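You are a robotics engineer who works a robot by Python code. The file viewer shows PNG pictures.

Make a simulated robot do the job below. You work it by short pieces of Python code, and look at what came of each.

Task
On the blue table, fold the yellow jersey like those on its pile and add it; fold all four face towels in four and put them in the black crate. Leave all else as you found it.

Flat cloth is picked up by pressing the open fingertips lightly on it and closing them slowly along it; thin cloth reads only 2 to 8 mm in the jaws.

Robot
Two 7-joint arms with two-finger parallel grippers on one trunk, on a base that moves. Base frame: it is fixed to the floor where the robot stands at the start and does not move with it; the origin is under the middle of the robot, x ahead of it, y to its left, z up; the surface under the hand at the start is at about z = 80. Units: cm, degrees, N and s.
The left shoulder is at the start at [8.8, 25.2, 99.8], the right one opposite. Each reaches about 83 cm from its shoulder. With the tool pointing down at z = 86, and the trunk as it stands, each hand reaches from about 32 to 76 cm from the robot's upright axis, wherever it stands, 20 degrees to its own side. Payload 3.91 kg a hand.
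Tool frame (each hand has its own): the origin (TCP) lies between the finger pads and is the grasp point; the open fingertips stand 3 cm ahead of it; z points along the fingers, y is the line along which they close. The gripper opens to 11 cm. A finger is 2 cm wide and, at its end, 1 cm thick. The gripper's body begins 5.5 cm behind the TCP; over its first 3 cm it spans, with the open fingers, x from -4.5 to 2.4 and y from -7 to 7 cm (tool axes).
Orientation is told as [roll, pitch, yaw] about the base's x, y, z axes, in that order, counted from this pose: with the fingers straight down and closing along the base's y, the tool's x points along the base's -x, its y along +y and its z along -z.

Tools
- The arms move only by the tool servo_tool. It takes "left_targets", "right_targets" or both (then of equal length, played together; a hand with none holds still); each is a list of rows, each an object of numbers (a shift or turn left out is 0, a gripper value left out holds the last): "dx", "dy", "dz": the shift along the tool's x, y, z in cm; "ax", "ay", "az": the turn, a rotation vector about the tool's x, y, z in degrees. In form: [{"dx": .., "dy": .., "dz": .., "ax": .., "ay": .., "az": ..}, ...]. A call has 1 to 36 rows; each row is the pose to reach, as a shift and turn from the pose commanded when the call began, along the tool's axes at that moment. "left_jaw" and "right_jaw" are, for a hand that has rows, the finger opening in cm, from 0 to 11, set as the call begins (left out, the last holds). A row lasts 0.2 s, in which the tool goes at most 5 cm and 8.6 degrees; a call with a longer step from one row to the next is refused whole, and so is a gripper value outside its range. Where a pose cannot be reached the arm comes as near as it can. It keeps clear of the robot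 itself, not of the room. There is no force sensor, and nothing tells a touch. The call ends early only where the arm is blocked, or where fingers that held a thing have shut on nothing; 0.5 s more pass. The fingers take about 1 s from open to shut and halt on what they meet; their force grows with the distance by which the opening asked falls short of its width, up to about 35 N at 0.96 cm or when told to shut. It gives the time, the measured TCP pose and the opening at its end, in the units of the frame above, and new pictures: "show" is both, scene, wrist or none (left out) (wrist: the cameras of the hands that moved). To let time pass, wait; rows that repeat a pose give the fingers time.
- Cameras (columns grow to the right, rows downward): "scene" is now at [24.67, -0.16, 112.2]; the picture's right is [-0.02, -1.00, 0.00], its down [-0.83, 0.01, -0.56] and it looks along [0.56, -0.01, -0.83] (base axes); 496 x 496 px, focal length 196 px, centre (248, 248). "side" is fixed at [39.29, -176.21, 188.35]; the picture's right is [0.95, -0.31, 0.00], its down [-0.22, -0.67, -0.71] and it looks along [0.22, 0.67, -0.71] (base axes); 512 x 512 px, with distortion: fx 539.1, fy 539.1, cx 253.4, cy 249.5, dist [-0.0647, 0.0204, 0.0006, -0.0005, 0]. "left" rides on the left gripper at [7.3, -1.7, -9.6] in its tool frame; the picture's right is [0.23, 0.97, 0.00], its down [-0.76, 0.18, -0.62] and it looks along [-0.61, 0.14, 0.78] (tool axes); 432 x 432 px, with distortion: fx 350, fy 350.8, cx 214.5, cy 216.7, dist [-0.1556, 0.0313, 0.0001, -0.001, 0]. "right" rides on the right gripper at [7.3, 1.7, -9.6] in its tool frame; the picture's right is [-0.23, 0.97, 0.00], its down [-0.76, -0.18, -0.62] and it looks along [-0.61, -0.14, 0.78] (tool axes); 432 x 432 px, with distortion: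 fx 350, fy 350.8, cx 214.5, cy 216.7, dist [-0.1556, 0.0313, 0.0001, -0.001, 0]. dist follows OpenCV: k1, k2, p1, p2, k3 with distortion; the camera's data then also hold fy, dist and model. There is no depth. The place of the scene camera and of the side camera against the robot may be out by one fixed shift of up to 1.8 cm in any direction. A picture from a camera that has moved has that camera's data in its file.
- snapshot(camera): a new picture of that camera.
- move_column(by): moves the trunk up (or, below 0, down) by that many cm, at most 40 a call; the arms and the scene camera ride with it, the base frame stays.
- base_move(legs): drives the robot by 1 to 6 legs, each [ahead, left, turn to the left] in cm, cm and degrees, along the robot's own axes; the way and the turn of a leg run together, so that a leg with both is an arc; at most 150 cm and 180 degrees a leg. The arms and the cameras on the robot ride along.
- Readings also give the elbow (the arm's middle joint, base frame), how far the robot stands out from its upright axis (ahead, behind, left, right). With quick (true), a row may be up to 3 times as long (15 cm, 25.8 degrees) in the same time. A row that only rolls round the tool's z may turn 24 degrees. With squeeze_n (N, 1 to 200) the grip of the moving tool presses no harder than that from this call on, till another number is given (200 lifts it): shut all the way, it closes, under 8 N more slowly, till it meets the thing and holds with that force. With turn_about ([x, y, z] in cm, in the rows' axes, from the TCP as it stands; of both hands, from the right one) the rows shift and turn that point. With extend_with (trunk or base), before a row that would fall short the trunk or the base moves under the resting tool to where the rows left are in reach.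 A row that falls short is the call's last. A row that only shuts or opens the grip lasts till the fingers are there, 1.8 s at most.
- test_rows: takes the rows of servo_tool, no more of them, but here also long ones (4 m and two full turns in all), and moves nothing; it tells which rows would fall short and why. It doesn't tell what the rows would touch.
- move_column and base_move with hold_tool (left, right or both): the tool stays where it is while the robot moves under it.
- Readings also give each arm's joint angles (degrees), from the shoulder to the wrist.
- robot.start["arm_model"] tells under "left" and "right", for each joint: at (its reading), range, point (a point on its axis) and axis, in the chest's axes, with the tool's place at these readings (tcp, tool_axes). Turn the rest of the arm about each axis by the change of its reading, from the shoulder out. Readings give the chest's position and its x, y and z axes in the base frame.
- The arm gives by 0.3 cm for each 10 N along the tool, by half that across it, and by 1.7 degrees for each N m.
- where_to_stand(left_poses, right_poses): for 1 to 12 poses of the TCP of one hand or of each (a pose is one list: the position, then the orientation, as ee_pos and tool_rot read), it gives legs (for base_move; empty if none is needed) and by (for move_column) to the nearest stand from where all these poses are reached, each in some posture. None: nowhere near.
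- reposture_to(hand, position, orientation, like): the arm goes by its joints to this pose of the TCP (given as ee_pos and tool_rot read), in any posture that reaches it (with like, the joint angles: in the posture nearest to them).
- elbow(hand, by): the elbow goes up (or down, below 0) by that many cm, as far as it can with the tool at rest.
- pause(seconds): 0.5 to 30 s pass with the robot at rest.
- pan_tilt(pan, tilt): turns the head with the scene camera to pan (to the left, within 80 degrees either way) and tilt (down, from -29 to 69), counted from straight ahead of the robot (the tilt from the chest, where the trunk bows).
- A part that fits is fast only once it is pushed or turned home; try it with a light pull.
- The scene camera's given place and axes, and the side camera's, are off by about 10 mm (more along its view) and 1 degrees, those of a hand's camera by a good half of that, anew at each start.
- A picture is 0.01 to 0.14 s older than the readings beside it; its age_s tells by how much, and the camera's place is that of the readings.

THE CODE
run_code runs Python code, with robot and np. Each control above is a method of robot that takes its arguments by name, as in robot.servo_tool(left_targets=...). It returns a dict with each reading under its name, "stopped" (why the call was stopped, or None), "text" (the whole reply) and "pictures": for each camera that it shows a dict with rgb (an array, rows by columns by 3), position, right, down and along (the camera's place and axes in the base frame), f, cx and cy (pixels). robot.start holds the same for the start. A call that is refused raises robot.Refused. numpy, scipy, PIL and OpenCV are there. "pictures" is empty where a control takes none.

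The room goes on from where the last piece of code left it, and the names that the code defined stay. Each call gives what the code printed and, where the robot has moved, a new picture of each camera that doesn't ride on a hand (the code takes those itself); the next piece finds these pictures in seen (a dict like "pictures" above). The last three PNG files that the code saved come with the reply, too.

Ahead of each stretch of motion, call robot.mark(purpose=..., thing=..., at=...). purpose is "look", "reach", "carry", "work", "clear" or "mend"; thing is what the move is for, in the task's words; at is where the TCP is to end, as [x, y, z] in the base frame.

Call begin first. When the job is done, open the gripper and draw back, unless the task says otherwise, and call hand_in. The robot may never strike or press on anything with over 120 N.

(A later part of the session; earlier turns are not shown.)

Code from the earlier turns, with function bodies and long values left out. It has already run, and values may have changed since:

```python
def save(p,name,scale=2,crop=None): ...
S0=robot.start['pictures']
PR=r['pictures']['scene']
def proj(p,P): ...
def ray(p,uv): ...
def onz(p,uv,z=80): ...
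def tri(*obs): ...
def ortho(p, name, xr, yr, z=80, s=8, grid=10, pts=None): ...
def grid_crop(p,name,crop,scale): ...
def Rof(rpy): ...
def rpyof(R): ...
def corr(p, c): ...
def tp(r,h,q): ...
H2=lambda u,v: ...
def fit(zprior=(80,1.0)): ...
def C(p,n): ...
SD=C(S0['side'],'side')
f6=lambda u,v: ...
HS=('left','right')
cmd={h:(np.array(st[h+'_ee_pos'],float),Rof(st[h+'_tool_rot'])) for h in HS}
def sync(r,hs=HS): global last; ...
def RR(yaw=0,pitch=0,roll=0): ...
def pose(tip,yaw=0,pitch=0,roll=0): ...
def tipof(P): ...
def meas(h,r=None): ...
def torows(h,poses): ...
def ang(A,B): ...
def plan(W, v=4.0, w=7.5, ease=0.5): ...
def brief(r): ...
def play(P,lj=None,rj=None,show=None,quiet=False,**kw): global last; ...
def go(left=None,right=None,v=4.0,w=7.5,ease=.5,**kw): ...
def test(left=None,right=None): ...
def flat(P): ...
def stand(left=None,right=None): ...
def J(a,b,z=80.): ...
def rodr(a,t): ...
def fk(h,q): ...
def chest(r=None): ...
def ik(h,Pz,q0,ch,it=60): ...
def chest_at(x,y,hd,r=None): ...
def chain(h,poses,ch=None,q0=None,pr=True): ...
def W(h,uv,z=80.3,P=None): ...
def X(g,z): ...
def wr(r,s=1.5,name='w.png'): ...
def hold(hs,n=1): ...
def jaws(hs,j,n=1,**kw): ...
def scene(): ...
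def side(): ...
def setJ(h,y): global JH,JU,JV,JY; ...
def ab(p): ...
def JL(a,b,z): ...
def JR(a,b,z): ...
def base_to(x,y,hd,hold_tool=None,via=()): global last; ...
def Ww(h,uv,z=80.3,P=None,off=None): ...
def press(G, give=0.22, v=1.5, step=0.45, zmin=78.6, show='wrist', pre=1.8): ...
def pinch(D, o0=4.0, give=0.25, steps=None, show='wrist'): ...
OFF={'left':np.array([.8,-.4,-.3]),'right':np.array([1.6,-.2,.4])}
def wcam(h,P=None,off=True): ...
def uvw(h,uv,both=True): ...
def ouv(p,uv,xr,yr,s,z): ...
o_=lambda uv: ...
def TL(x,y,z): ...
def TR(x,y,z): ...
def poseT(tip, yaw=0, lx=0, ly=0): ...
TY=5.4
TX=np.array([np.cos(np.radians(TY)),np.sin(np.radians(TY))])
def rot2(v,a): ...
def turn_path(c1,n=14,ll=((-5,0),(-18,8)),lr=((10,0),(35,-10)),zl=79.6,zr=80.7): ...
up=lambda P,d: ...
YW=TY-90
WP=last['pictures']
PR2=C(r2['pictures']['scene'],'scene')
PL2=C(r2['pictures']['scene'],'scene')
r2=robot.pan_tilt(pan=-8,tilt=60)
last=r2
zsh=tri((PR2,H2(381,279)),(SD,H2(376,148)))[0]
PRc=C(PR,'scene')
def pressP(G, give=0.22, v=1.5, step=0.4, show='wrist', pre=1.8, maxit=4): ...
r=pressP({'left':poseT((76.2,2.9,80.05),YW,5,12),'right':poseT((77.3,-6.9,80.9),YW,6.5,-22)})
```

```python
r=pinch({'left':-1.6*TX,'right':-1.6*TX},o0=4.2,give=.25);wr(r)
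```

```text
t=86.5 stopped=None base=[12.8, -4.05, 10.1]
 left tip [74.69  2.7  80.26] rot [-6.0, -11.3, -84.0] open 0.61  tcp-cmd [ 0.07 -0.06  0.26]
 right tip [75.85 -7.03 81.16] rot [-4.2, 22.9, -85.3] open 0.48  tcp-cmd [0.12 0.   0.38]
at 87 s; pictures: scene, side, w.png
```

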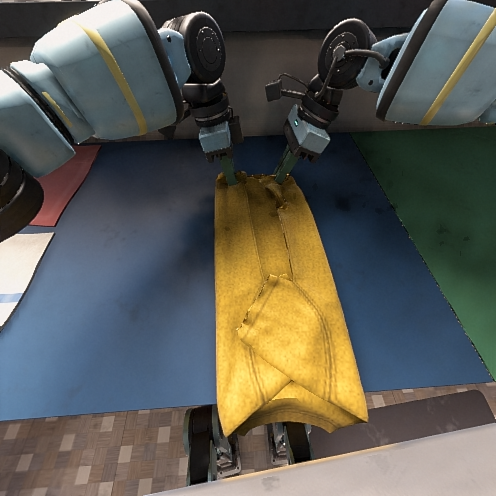

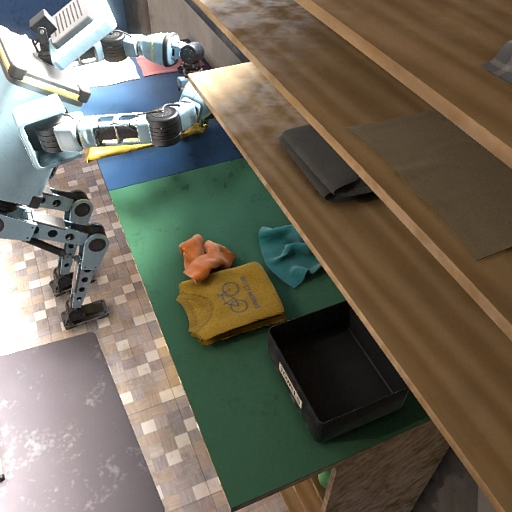

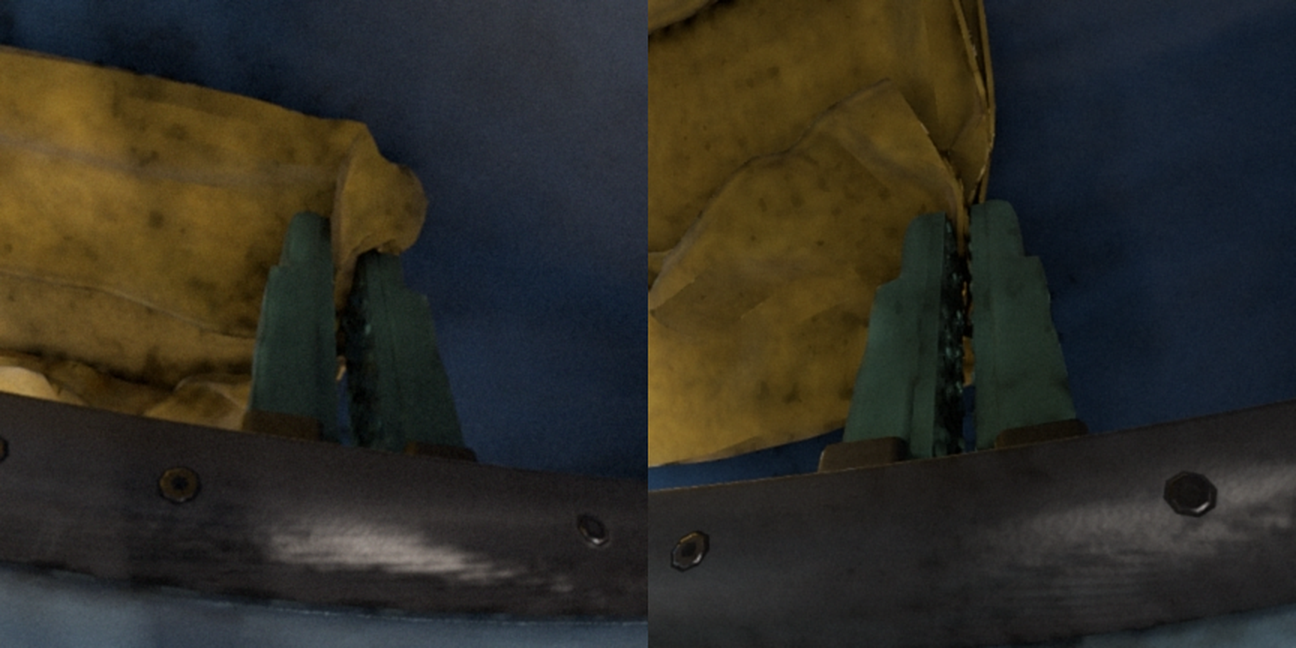

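```python
def onstrip(h,x,z,lx,ly,dy=0):
    t0=T0[h];y=t0[1]+(x+OFF[h][0]-t0[0])*np.tan(np.radians(TY))+dy
    return poseT((x+OFF[h][0],y,z+OFF[h][2]),YW,lx,ly)
T0={h:tipof(meas(h)) for h in HS}
for lx in(-30,-45,-60):
    print(lx,stand([onstrip('left',33,84.5,lx,12,-.7)],[onstrip('right',33,84.5,lx,-22,-.7)]))
    for b in [(-5,-6,10),(-10,-6,10),(-15,-7,10)]:
        print('  ',b,[np.round(chain(h,[onstrip(h,41,96,-15,ly),onstrip(h,36,90,(lx-15)/2,ly),onstrip(h,33,84.5,lx,ly,-.7)],chest_at(*b),pr=False),1).tolist() for h,ly in(('left',12),('right',-22))])
A={h:[onstrip(h,72,86,0,ly),onstrip(h,68.5,92,-6,ly),onstrip(h,64,96,-12,ly)] for h,ly in(('left',12),('right',-22))}
print(test(A['left'],A['right']))
```

```text
-30 legs: [[-7.5, -7.5, 0.0]]
by: 20.0
   (-5, -6, 10) [[0.0, 7.9], [5.6, 0.0]]
   (-10, -6, 10) [[0.0, 16.4], [2.0, 0.0]]
   (-15, -7, 10) [[0.0, 24.7], [0.0, 5.2]]
-45 legs: [[-7.5, -7.5, 0.0]]
by: 20.0
   (-5, -6, 10) [[0.0, 1.1], [9.0, 0.0]]
   (-10, -6, 10) [[0.0, 8.7], [5.7, 0.0]]
   (-15, -7, 10) [[0.0, 16.2], [1.2, 0.0]]
-60 legs: [[-7.5, 7.5, 0.0]]
by: 20.0
   (-5, -6, 10) [[1.0, 0.0], [9.8, 0.0]]
   (-10, -6, 10) [[0.0, 4.7], [7.7, 0.0]]
   (-15, -7, 10) [[0.0, 11.3], [3.4, 0.0]]
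every row is in reach
at 87 s; pictures: scene, side
```

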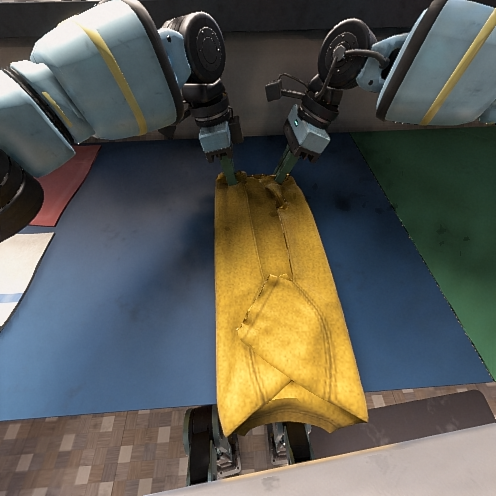

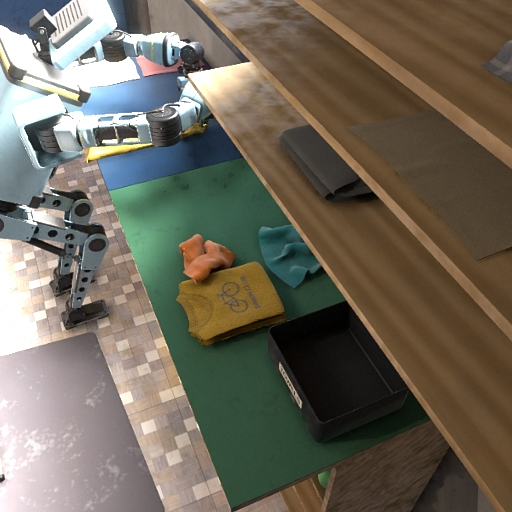

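```python
robot.mark(purpose="work",thing="yellow jersey",at=[32,-6,87])
r=go(A['left'],A['right'],v=2.2,w=6,show='wrist');wr(r)
save(side()['rgb'],'c.png',6,crop=(60,40,220,180))
```

```text
t=88.8 stopped=None base=[12.8, -4.05, 10.1]
 left tip [64.82  1.75 95.66] rot [10.8, -12.9, -85.9] open 0.61  tcp-cmd [ 0.03 -0.01 -0.04]
 right tip [65.68 -8.1  96.44] rot [14.8, 20.7, -81.7] open 0.43  tcp-cmd [ 0.08 -0.12  0.03]
at 89 s; pictures: scene, side, w.png, c.png
```

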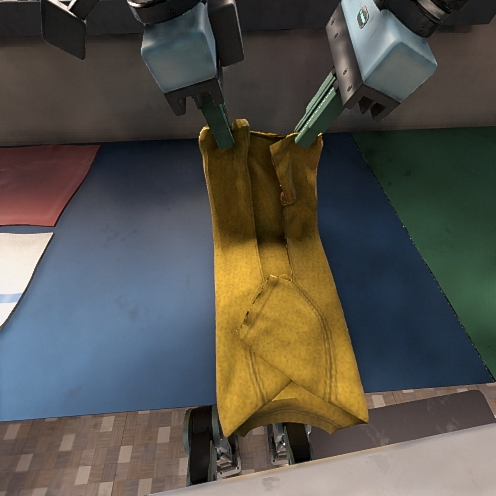

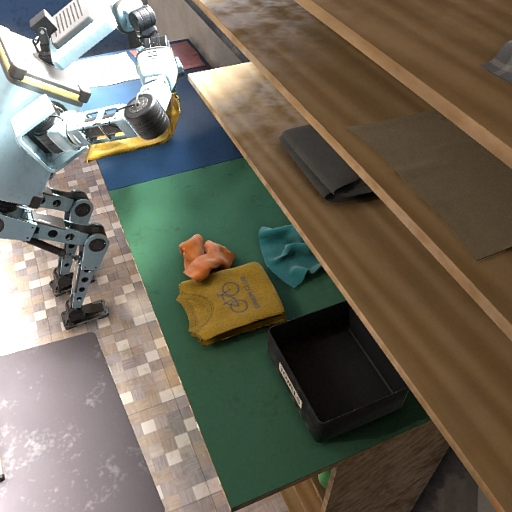

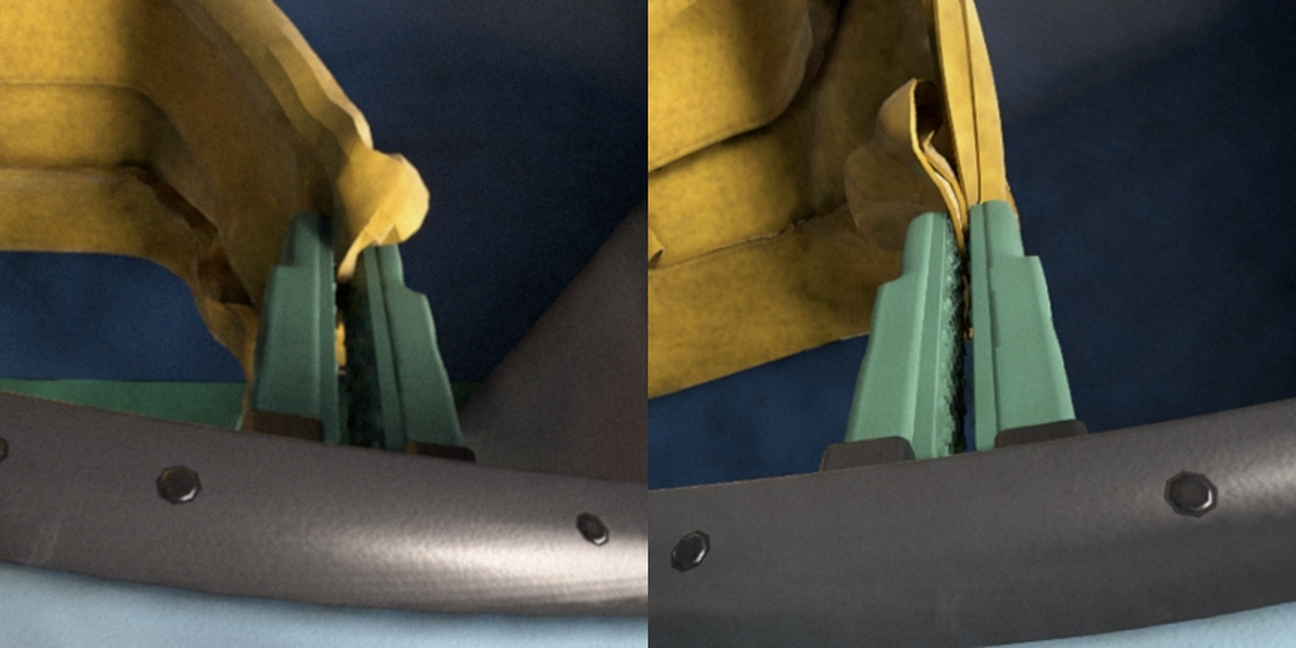

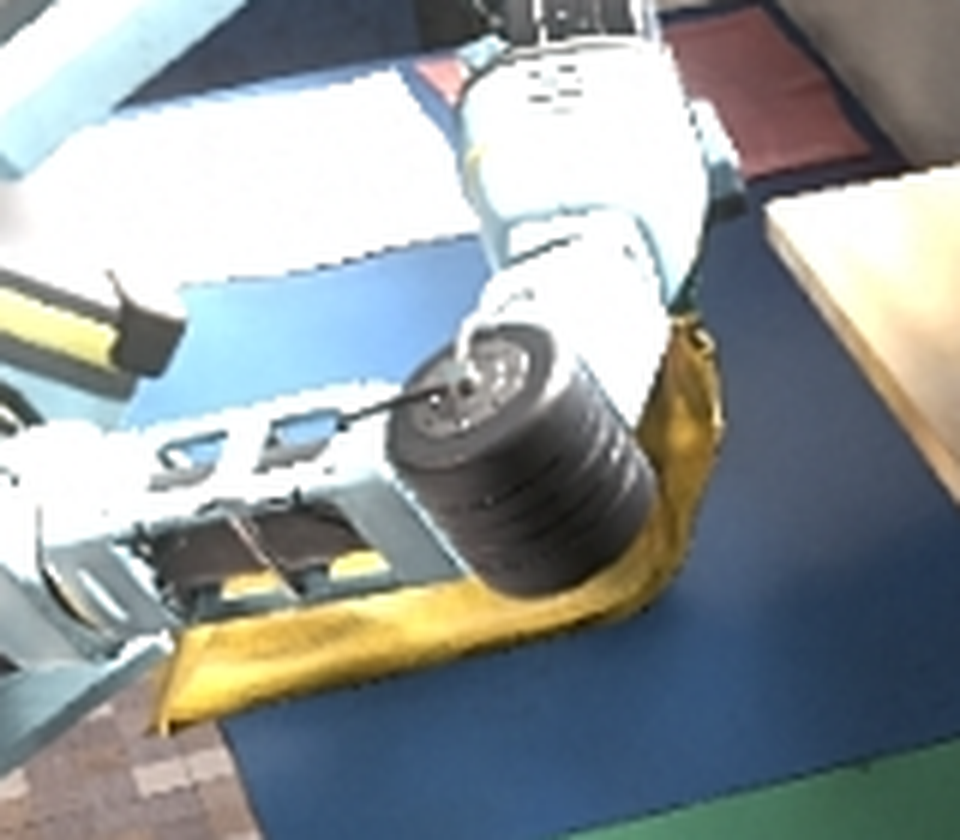

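```python
b=np.array(last['robot x, y, heading']);r=base_to(*(b[:2]-21*TX),b[2])
save(side()['rgb'],'c.png',6,crop=(60,40,220,180))
for lx in(-30,-45,-60):
    B={h:[onstrip(h,38,92,(lx-12)/2,ly,-.3),onstrip(h,33.5,85,lx,ly,-.7)] for h,ly in(('left',12),('right',-22))}
    print(lx,test(B['left'],B['right']))
```

```text
[[-20.929385123178765, 1.7207086812308587, 0.0]]
t=91.0 stopped=None base=[-8.31, -6.23, 10.1]
 left tip [44.01 -0.34 95.68] rot [10.9, -13.0, -86.1] open 0.61  tcp-cmd [0. 0. 0.]
 right tip [ 44.85 -10.15  96.42] rot [14.7, 20.7, -81.8] open 0.43  tcp-cmd [0. 0. 0.]
-30 right hand would fall short: row 2 (row 2: joint 4 at its end (1 is at the shoulder); short by 3.7 cm and 4.0 degrees; the last pose is in reach with the trunk moved by 15.0 cm; with extend_with the robot looks for a place from which the rows are in reach)
-45 right hand would fall short: row 2 (row 2: joint 4 at its end (1 is at the shoulder); short by 6.9 cm and 12.0 degrees; the last pose is in reach with the trunk moved by 20.0 cm; with extend_with the robot looks for a place from which the rows are in reach)
-60 right hand would fall short: row 2 (row 2: joint 4 at its end (1 is at the shoulder); short by 9.2 cm and 23.0 degrees; the last pose is in reach with the trunk moved by 15.0 cm; with extend_with the robot looks for a place from which the rows are in reach)
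at 91 s; pictures: scene, side, c.png
```

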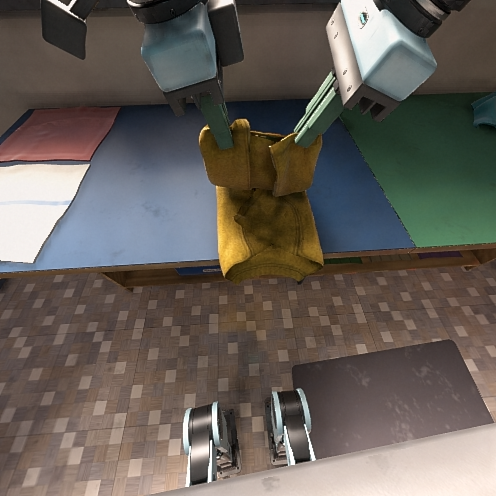

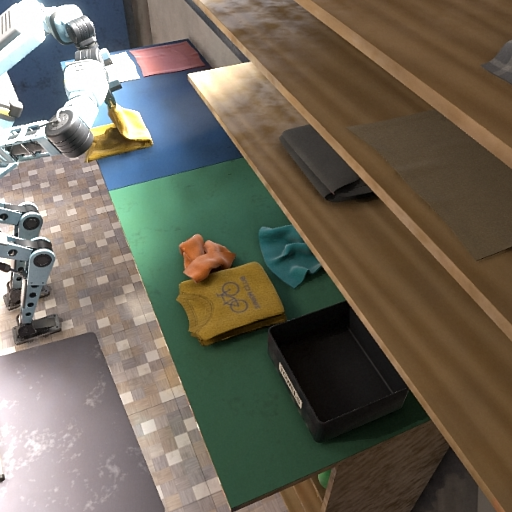

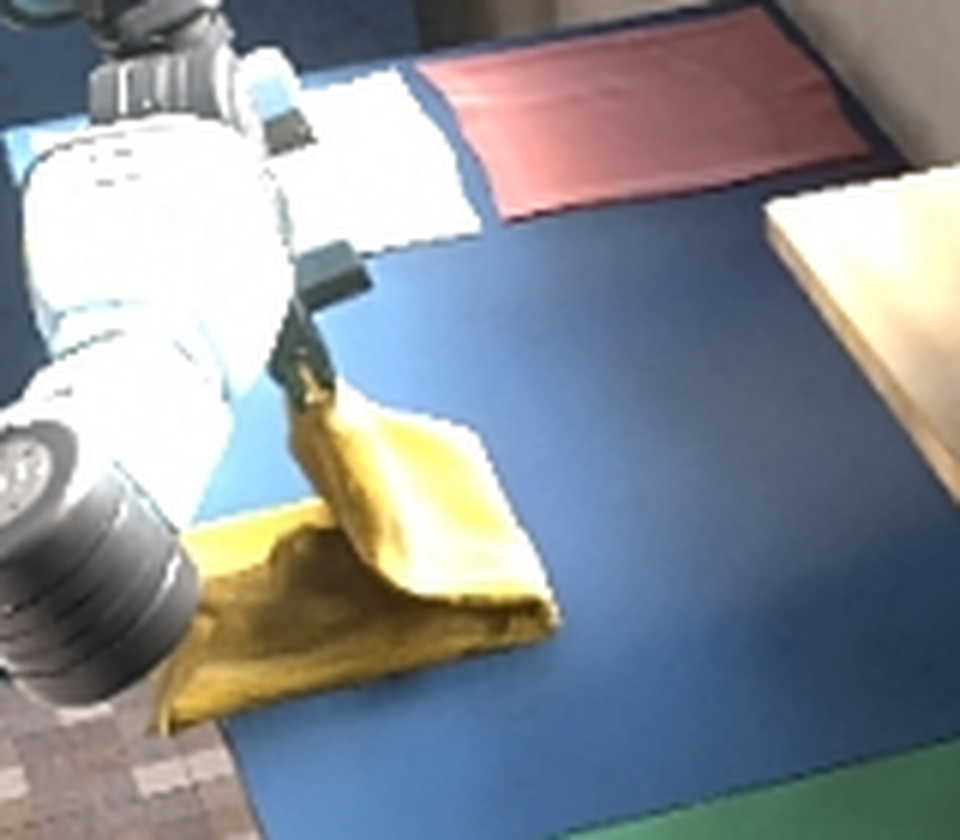

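```python
r=robot.move_column(by=20,hold_tool='both');sync(r);print(r['text'])
for lx in(-45,-60):
    B={h:[onstrip(h,38,92,(lx-12)/2,ly,-.3),onstrip(h,33.5,85,lx,ly,-.7)] for h,ly in(('left',12),('right',-22))}
    print(lx,test(B['left'],B['right']))
s=scene();sd=side()
grid_crop(s,'a.png',(180,120,340,280),6);grid_crop(sd,'b.png',(70,90,170,180),9)
```

```text
time_s: 95.0
left_ee_pos: [43.38, 0.28, 98.39]
left_tool_rot: [10.8, -13.0, -86.0]
left_opening: 0.61
left_joint angles: [115.8, 13.7, -103.1, 89.0, 90.2, -62.5, -18.6]
left_elbow: [23.71, 30.0, 122.39]
right_ee_pos: [44.24, -11.23, 98.95]
right_tool_rot: [14.7, 20.6, -81.9]
right_opening: 0.43
right_joint angles: [120.0, 43.7, -109.0, 110.5, -94.7, 52.0, -17.0]
right_elbow: [29.91, -46.4, 123.3]
trunk travel left (down, up): [-45.7, 5.7]
robot x, y, heading: [-8.35, -6.24, 10.1]
stands out: [57.0, 28.0, 37.0, 54.0]
chest position: [-5.37, -5.77, 120.41]
chest axes: [[0.926, 0.1626, -0.3408], [-0.173, 0.9849, 0.0], [0.3356, 0.0589, 0.9402]]
head pan, tilt: [-8.1, 60.1]
-45 right hand would fall short: row 2 (row 2: joint 5 at its end (1 is at the shoulder); short by 4.0 cm and 7.0 degrees; another posture of the arm reaches the last pose; with extend_with the robot looks for a place from which the rows are in reach)
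-60 right hand would fall short: row 2 (row 2: joint 5 at its end (1 is at the shoulder); short by 7.4 cm and 19.0 degrees; another posture of the arm reaches the last pose; with extend_with the robot looks for a place from which the rows are in reach)
at 95 s; pictures: scene, side, a.png, b.png
```

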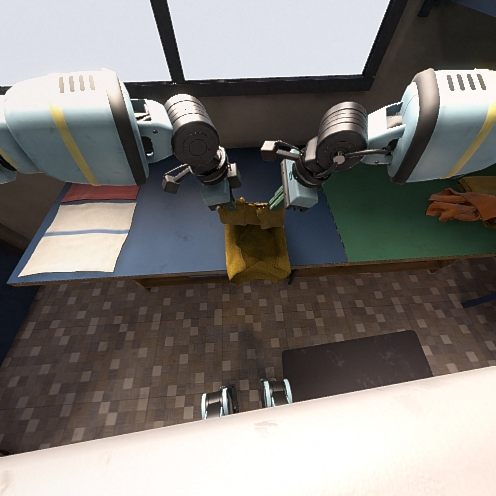

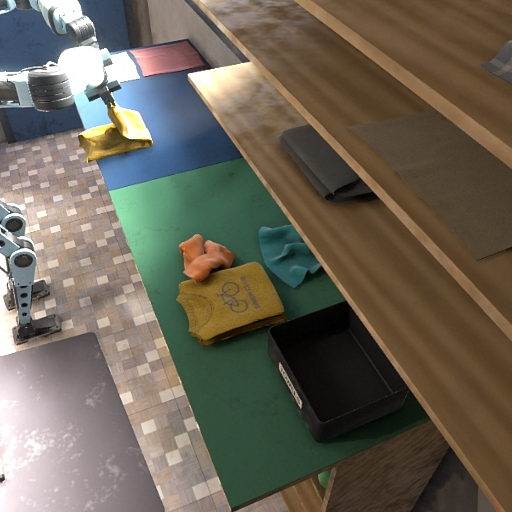

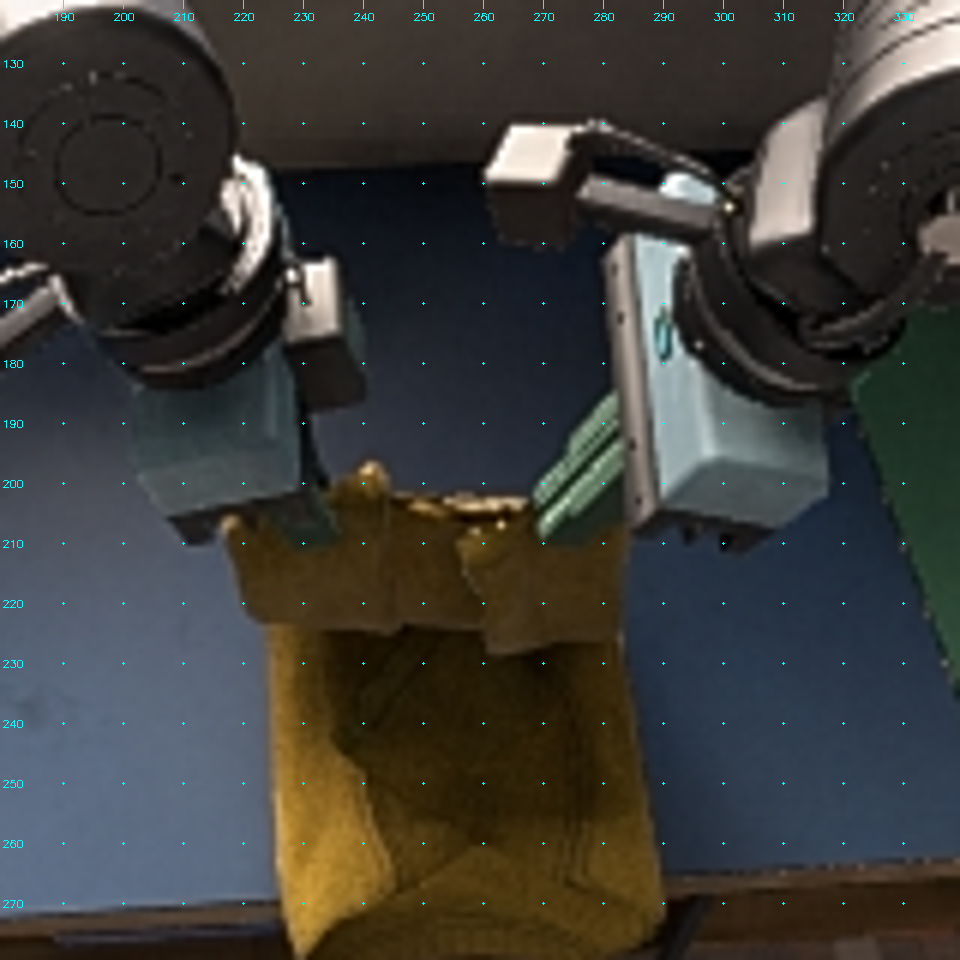

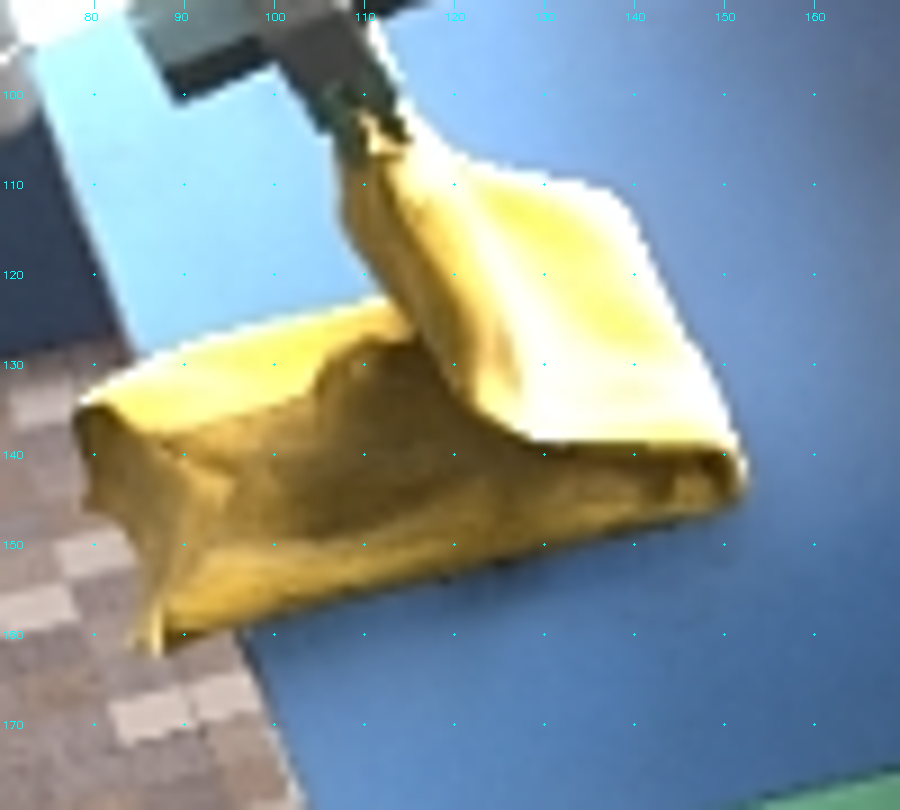

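```python
print('apex',onz(sd,(152.5,143),81.3).round(1),onz(sd,(139,112),82).round(1))
print('shoulder R',tri((sd,(87,162)),(s,(290,272))),'shoulder L',tri((sd,(78,135)),(s,(230,281))))
for lx,lyl,lyr in((-45,12,-22),(-45,18,-14),(-55,20,-12),(-38,14,-20)):
    B={'left':[onstrip('left',38,92,(lx-12)/2,(12+lyl)/2,-.3),onstrip('left',33.5,85,lx,lyl,-.7)],'right':[onstrip('right',38,92,(lx-12)/2,(lyr-22)/2,-.3),onstrip('right',33.5,85,lx,lyr,-.7)]}
    Pn=plan(B,v=2,w=6);print(lx,lyl,lyr,test(Pn['left'],Pn['right']))
```

```text
apex [ 54.4 -14.3  81.3] [53.3  6.7 82. ]
shoulder R (array([ 31.70749427, -16.43675316,  80.33039025]), [0.5013442895693975, 0.5013442895694021]) shoulder L (array([29.49053009,  1.04225066, 80.22083107]), [0.3241097833443275, 0.3241097833443191])
-45 12 -22 right hand would fall short: row 7, 8, 9 (row 7: joint 5 at its end (1 is at the shoulder); short by 1.0 cm and 2.0 degrees; another posture of the arm reaches the last pose; with extend_with the robot looks for a place from which the rows are in reach)
-45 18 -14 right hand would fall short: row 8, 9 (row 8: joint 3, 5 at its end (1 is at the shoulder); short by 0.3 cm and 1.0 degrees; another posture of the arm reaches the last pose; with extend_with the robot looks for a place from which the rows are in reach)
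-55 20 -12 right hand would fall short: row 8, 9 (row 8: joint 3, 5 at its end (1 is at the shoulder); short by 1.9 cm and 4.0 degrees; another posture of the arm reaches the last pose; with extend_with the robot looks for a place from which the rows are in reach)
-38 14 -20 right hand would fall short: row 9 (row 9: joint 5 at its end (1 is at the shoulder); short by 1.3 cm and 2.0 degrees; another posture of the arm reaches the last pose; with extend_with the robot looks for a place from which the rows are in reach)
at 95 s; pictures: scene, side
```

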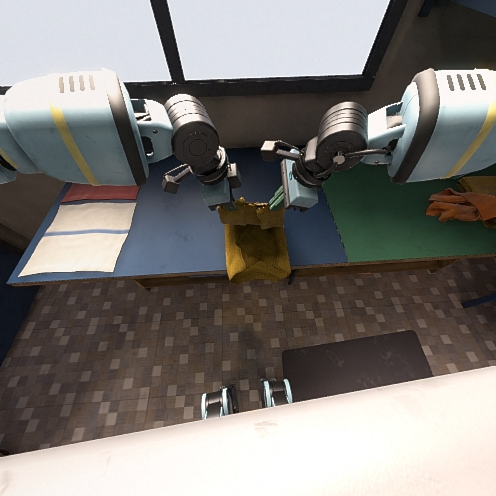

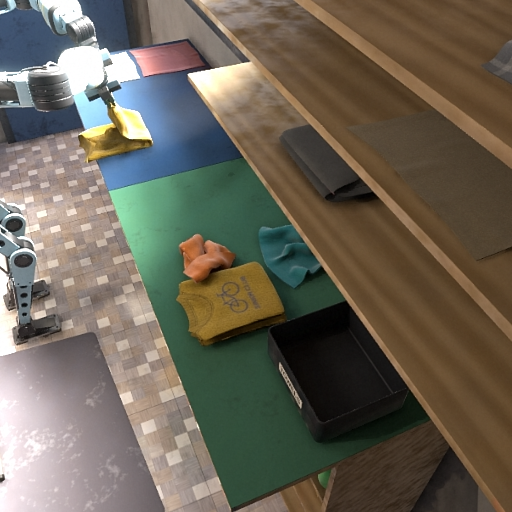

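```python
for lx,lyl,lyr in((-48,23,-8),(-44,22,-10),(-40,20,-12),(-35,18,-14)):
    B={'left':[onstrip('left',38,91.5,(lx-12)/2,(12+lyl)/2,-.3),onstrip('left',34,84.5,lx,lyl,-.5)],'right':[onstrip('right',38.3,91.5,(lx-12)/2,(lyr-22)/2,-.4),onstrip('right',34.8,84.5,lx,lyr,-.9)]}
    Pn=plan(B,v=2,w=6);t=test(Pn['left'],Pn['right']);print(lx,lyl,lyr,t)
    if 'short' not in t:
        r=play(Pn,show='wrist');wr(r);s=scene();sd=side()
        grid_crop(s,'a.png',(180,160,340,320),6);grid_crop(sd,'b.png',(60,90,170,180),9)
        break
```

```text
-48 23 -8 every row is in reach
t=98.3 stopped=None base=[-8.35, -6.23, 10.1]
 left tip [34.85 -1.49 84.33] rot [48.7, -24.4, -96.0] open 0.55  tcp-cmd [0.06 0.1  0.13]
 right tip [ 36.37 -11.67  85.08] rot [48.5, 3.0, -82.9] open 0.43  tcp-cmd [-0.03 -0.02  0.19]
at 98 s; pictures: scene, side, w.png, a.png, b.png
```

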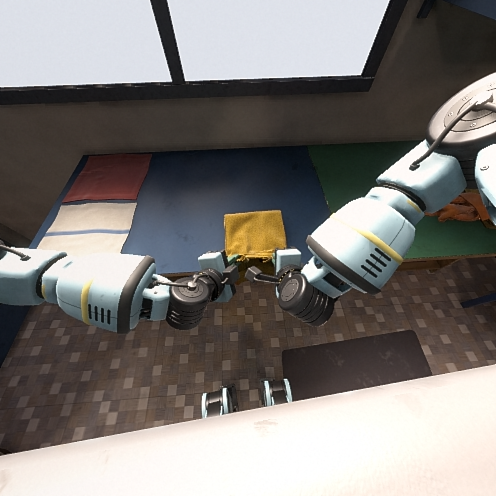

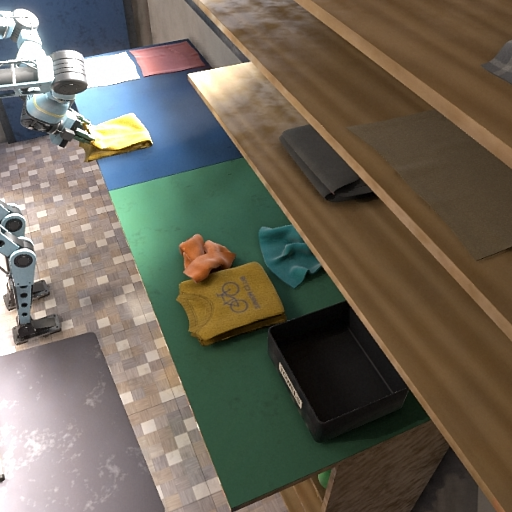

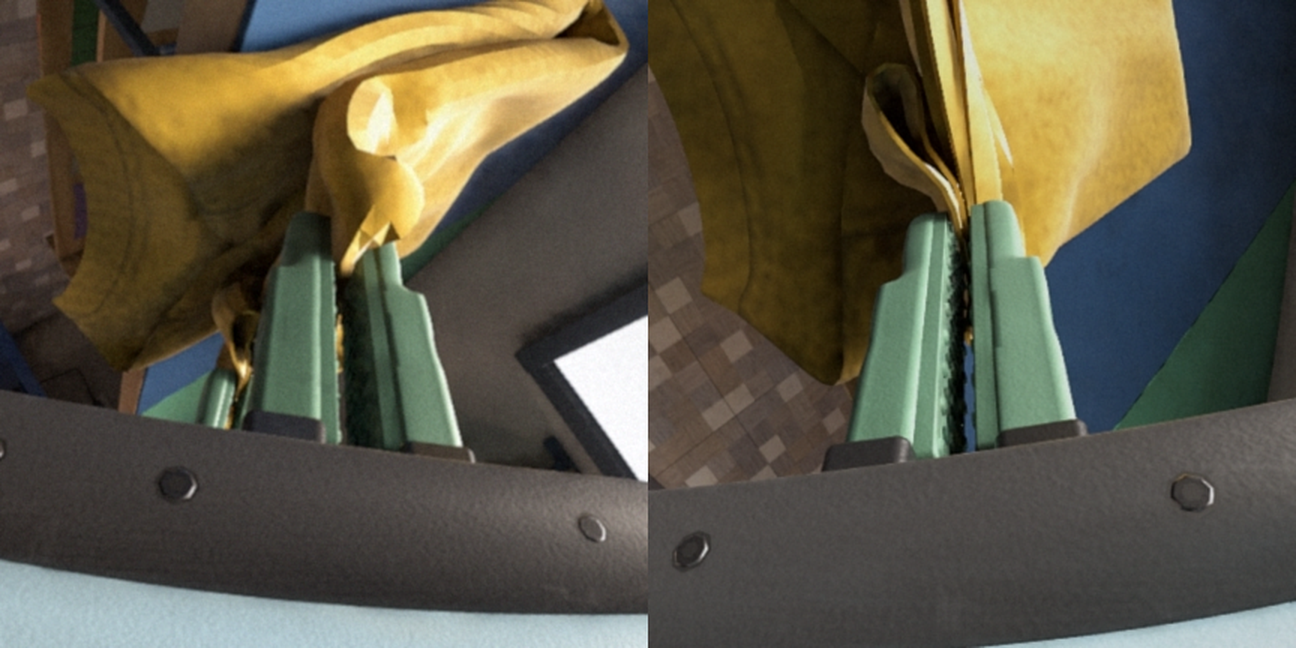

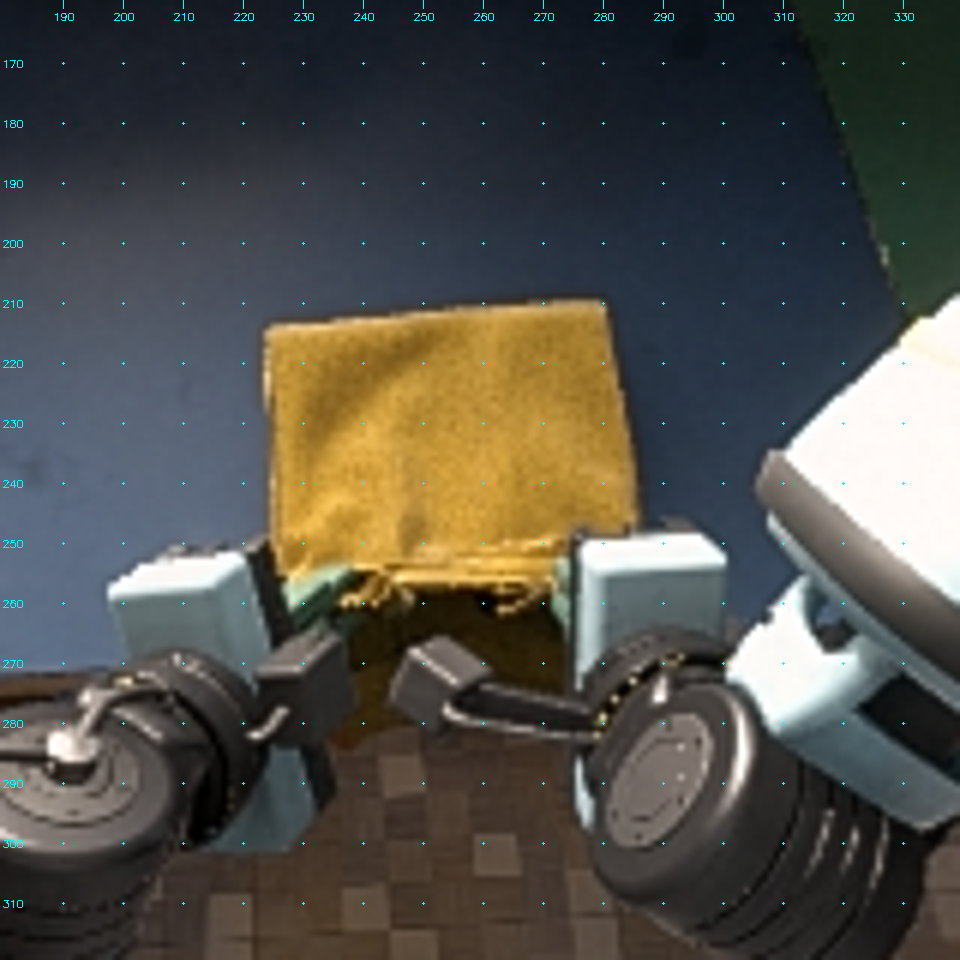

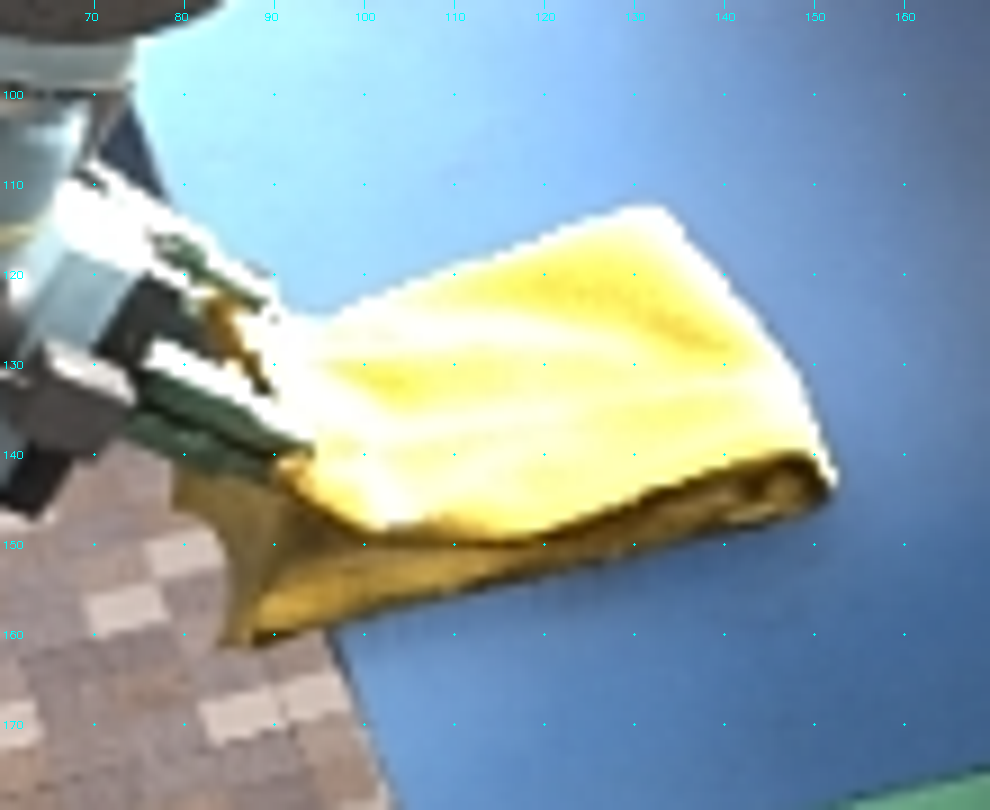

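```python
B={'left':[onstrip('left',33.6,83.8,-48,23,-.5)],'right':[onstrip('right',33.5,83.8,-46,-8,-1.1)]}
C2={'left':[onstrip('left',31,85.5,-46,23,0),onstrip('left',30,91,-35,23,5)],'right':[onstrip('right',31,86,-42,-8,-1.5),onstrip('right',31,91,-30,-10,-4)]}
t=test(B['left']+C2['left'],B['right']+C2['right']);print(t)
if 'short' not in t:
    r=go(B['left'],B['right'],v=1,quiet=True)
    robot.mark(purpose="clear",thing="yellow jersey",at=[30,-6,93])
    r=jaws(HS,3.0,quiet=True)
    r=go(C2['left'],C2['right'],v=2.5,show='wrist');wr(r);s=scene();sd=side()
    grid_crop(s,'a.png',(180,160,340,320),6);grid_crop(sd,'b.png',(60,90,170,180),9)
```

```text
every row is in reach
t=102.2 stopped=None base=[-8.35, -6.23, 10.1]
 left tip [30.83  3.53 90.82] rot [35.2, -24.5, -92.6] open 2.95  tcp-cmd [ 0.02 -0.03  0.12]
 right tip [ 32.55 -15.14  91.58] rot [31.2, 6.8, -82.6] open 3.03  tcp-cmd [-0.06 -0.03  0.18]
at 102 s; pictures: scene, side, w.png, a.png, b.png
```

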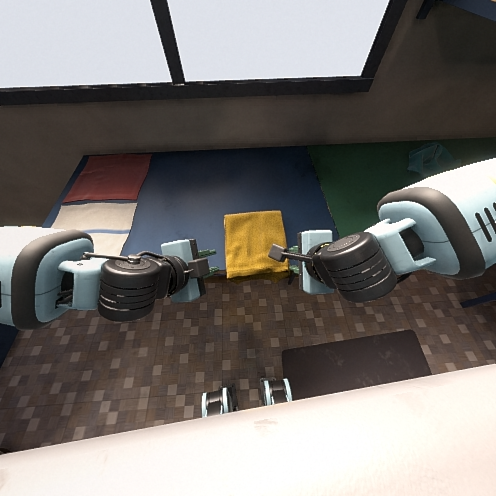

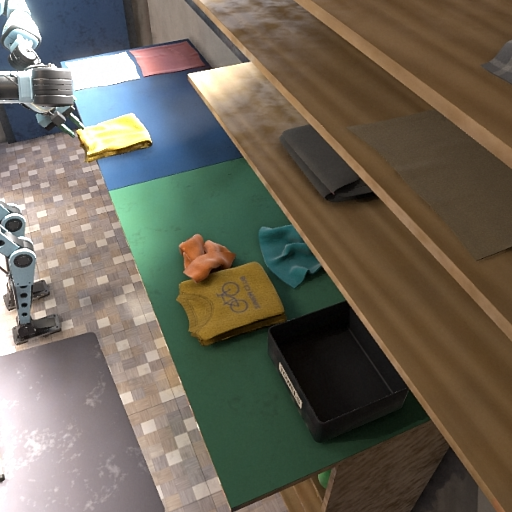

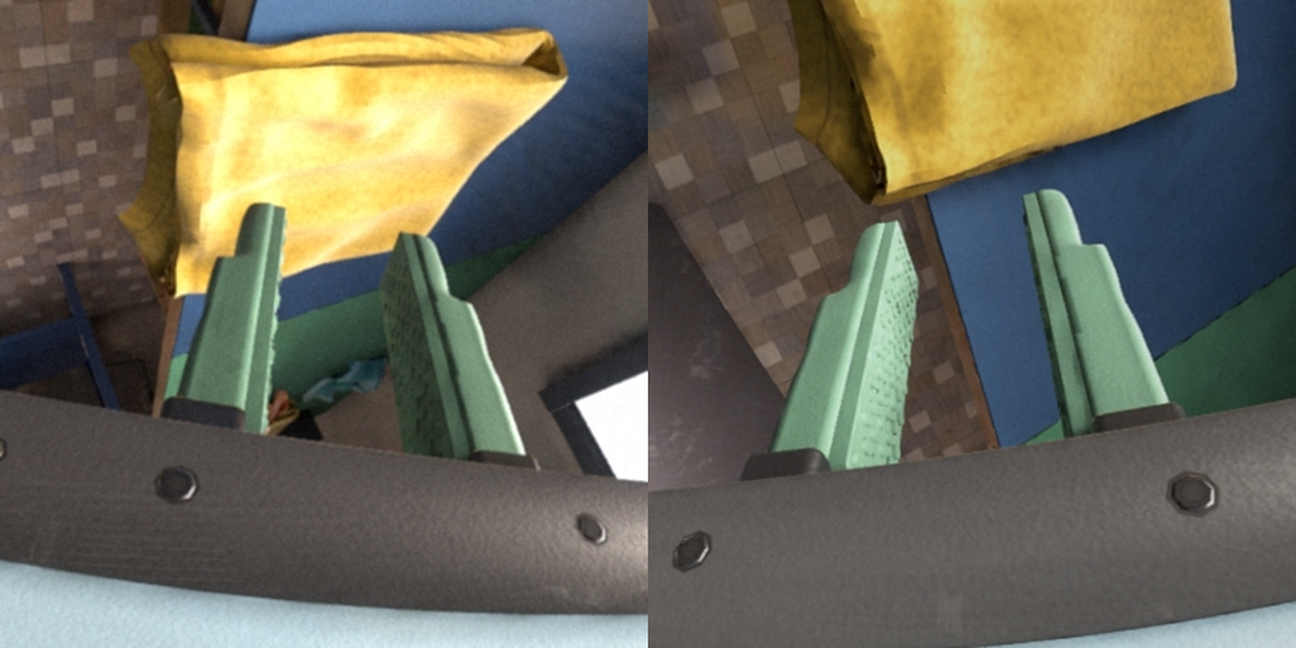

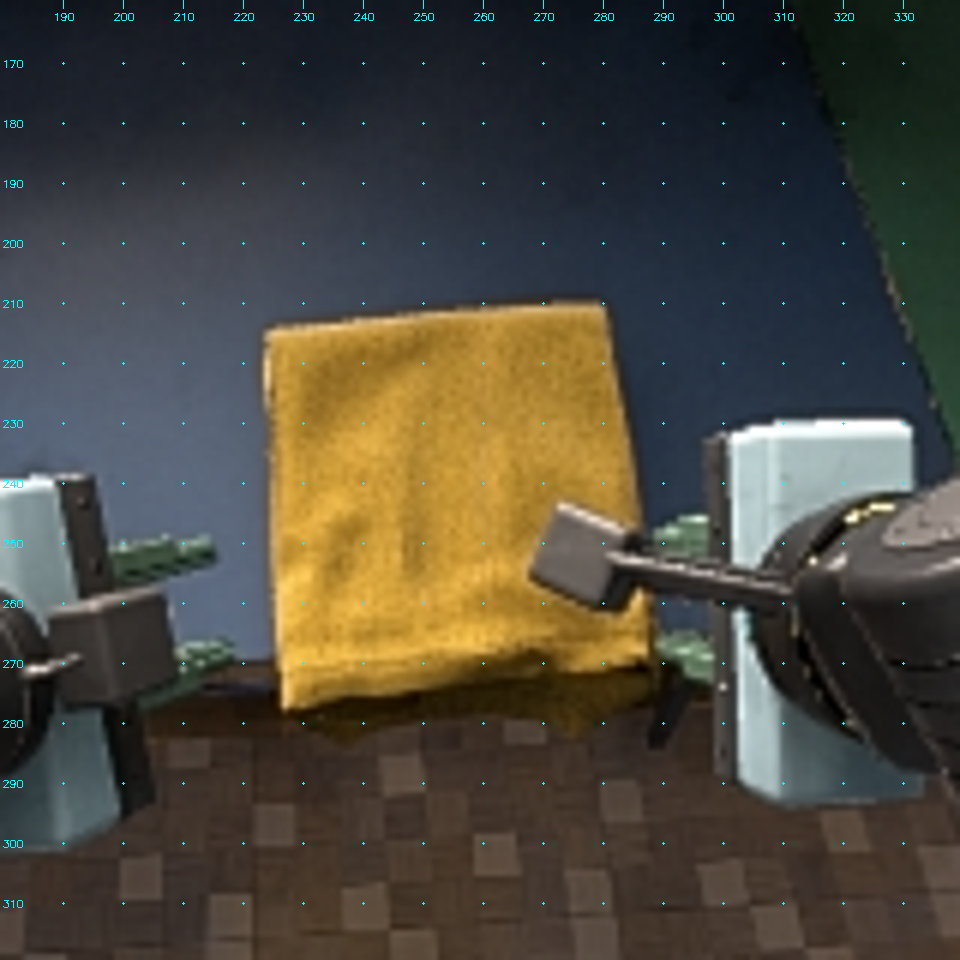

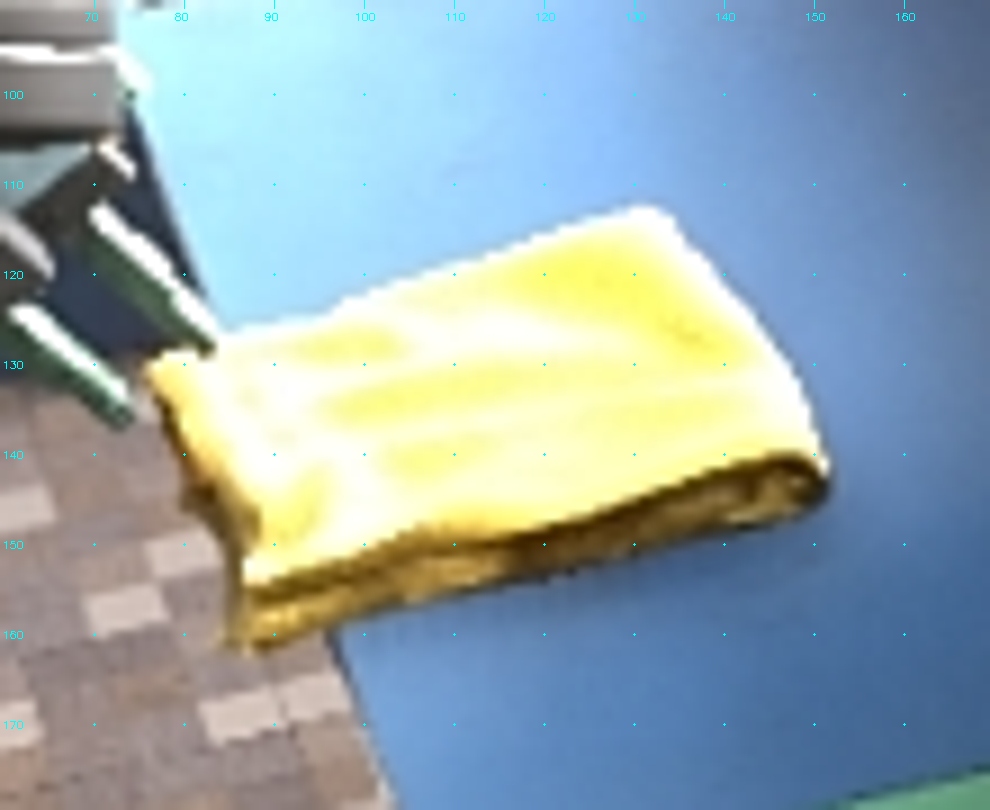

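```python
lw=wcam('left');rw=wcam('right')
print('tipL',tri((lw,uvw('left',(131,46))),(s,(236.5,283.5))))
print('tipR',tri((lw,uvw('left',(118,216))),(rw,uvw('right',(794,128)))),tri((lw,uvw('left',(118,216))),(s,(276,282.5))))
print('hemL',tri((lw,uvw('left',(172,63))),(s,(226.5,277.5))))
print('hemR',tri((lw,uvw('left',(177,297))),(s,(287.5,270.5))),tri((rw,uvw('right',(886,193))),(s,(287.5,270.5))))
print('edge L',onz(lw,uvw('left',(252,10)),79.9),'edge R',onz(rw,uvw('right',(929,195)),79.9),onz(rw,uvw('right',(1000,447)),79.9),'scene',onz(s,(200,271.5),79.9),onz(s,(320,263),79.9))
print('fold',tri((sd,(150,141)),(s,(280,211))),tri((sd,(132,113)),(s,(224,215))))
for h in HS: print(h,last[h+'_joint angles'])
```

```text
tipL (array([29.2402037 , -0.76144872, 77.25221984]), [0.14244485466134832, 0.14244485466133938])
tipR (array([ 29.73498307, -12.20291093,  77.96728376]), [0.25589210477142793, 0.25589210477142993]) (array([ 29.67441513, -12.5867761 ,  77.72278349]), [0.09556970680186733, 0.09556970680186579])
hemL (array([29.32721341,  1.82776359, 81.46925791]), [0.22745312924342906, 0.22745312924343167])
hemR (array([ 31.92772879, -15.34998699,  82.45283765]), [0.26605118526609545, 0.26605118526608146]) (array([ 33.11006412, -15.99146421,  79.1190807 ]), [0.05815471703046059, 0.058154717030460976])
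edge L [32.53798688  3.16044967 79.9       ] edge R [ 34.89169056 -16.43316162  79.9       ] [ 36.10527025 -32.92106791  79.9       ] scene [31.93041599 10.07554418 79.9       ] [ 35.45433834 -25.92876187  79.9       ]
fold (array([ 53.6388124 , -14.56892886,  82.43387782]), [0.03712711169779176, 0.037127111697781434]) (array([50.47655801,  4.08569527, 83.63339906]), [0.010742789434481944, 0.010742789434493388])
left [105.4, 34.7, -114.5, 134.1, 25.3, -58.1, 27.1]
right [119.3, 41.3, -125.2, 143.6, -142.4, 73.6, 29.7]
at 102 s; pictures: none, as the robot has not moved
```

```python
def poseH(tip,head,tilt,spin):
    # fingers point toward 'head' (deg), tilted 'tilt' from straight down; spin about the tool axis as yaw
    R=rodr([0,0,1],np.radians(head))@rodr([0,1,0],np.radians(-tilt))@RR(spin); return (np.array(tip,float)-3*R[:,2],R)
for head in (5,20,30):
  for tilt in (85,75):
    Wp=[poseH((28,-10,86),head,60,-90),poseH((29,-7,80.5),head,tilt,-90),poseH((35,-6,81),head,tilt,-90),poseH((37,-6,82),head,tilt,-90),poseH((42,-6,95),head,50,-90),poseH((48,-6,108),head,15,-90)]
    Pn=plan({'right':Wp});Lp=[poseT((35,25,98),-40,-15,15)]*len(Pn['right'])
    print(head,tilt,len(Lp),test(Lp[:36],Pn['right'][:36]))
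Wp=[poseH((28,-10,86),20,60,-90),poseH((29,-7,80.5),20,80,-90),poseH((35,-6,81),20,80,-90),poseH((42,-6,95),20,50,-90),poseH((48,-6,108),20,15,-90),poseH((48,-6,108),20,15,0),poseH((48,-6,108),20,15,90)]
chain('right',Wp)
```

```text
5 85 22 right hand would fall short: row 1, 2, 3, 4, 7, 8, 9, 10, 11, 12 (row 1: joint 4 at its end (1 is at the shoulder); short by 1.0 cm and 3.0 degrees; another posture of the arm reaches the last pose; with extend_with the robot looks for a place from which the rows are in reach)
5 75 18 right hand would fall short: row 1, 2, 3, 4, 6, 7, 8, 9 (row 1: joint 4 at its end (1 is at the shoulder); short by 1.3 cm and 4.0 degrees; another posture of the arm reaches the last pose; with extend_with the robot looks for a place from which the rows are in reach)
20 85 22 right hand would fall short: row 1, 2, 3, 4, 5, 6, 7, 8, 9, 10, 11, 12, 13, 14 (row 1: joint 4 at its end (1 is at the shoulder); short by 1.0 cm and 3.0 degrees; another posture of the arm reaches the last pose; with extend_with the robot looks for a place from which the rows are in reach)
20 75 20 right hand would fall short: row 1, 2, 3, 4, 5, 6, 7, 8, 9, 10, 11, 12 (row 1: joint 4 at its end (1 is at the shoulder); short by 1.0 cm and 3.0 degrees; another posture of the arm reaches the last pose; with extend_with the robot looks for a place from which the rows are in reach)
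30 85 23 right hand would fall short: row 1, 2, 3, 4, 5, 6, 7, 8, 9, 10, 11, 12, 13, 14, 15, 16 (row 1: joint 4 at its end (1 is at the shoulder); short by 0.8 cm and 3.0 degrees; another posture of the arm reaches the last pose; with extend_with the robot looks for a place from which the rows are in reach)
30 75 21 right hand would fall short: row 1, 2, 3, 4, 5, 6, 7, 8, 9, 10, 11, 12, 13, 14 (row 1: joint 4 at its end (1 is at the shoulder); short by 0.9 cm and 3.0 degrees; another posture of the arm reaches the last pose; with extend_with the robot looks for a place from which the rows are in reach)
right [ 28. -10.  86.] q [ 109.   -3. -147.  138. -164.  108.   63.] err 2.2 elbow [ 33. -21. 118.] wrist [ 10. -14.  98.]
right [29. -7. 80.] q [  96.  -11. -147.  117. -164.  115.   65.] err 6.8 elbow [ 30. -17. 110.] wrist [ 9. -7. 90.]
right [35. -6. 81.] q [ 100.   -9. -147.  112. -164.  110.   63.] err 6.5 elbow [ 31. -18. 112.] wrist [13. -6. 90.]
right [42. -6. 95.] q [ 130.   19. -135.  128. -153.   67.   35.] err 0.0 elbow [ 32. -34. 130.] wrist [ 26. -12. 109.]
right [ 48.  -6. 108.] q [ 146.   19. -126.   93.  -66.   60.  -38.] err 0.0 elbow [ 29. -34. 138.] wrist [ 43.  -8. 129.]
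right [ 48.  -6. 108.] q [ 140.   22. -117.   93.  -74.   67. -126.] err 0.0 elbow [ 30. -35. 135.] wrist [ 43.  -8. 129.]
right [ 48.  -6. 108.] q [ 162.    8. -147.  113.  -93.   28. -172.] err 8.0 elbow [ 23. -29. 145.] wrist [ 35. -10. 124.]
at 102 s; pictures: scene, side
```

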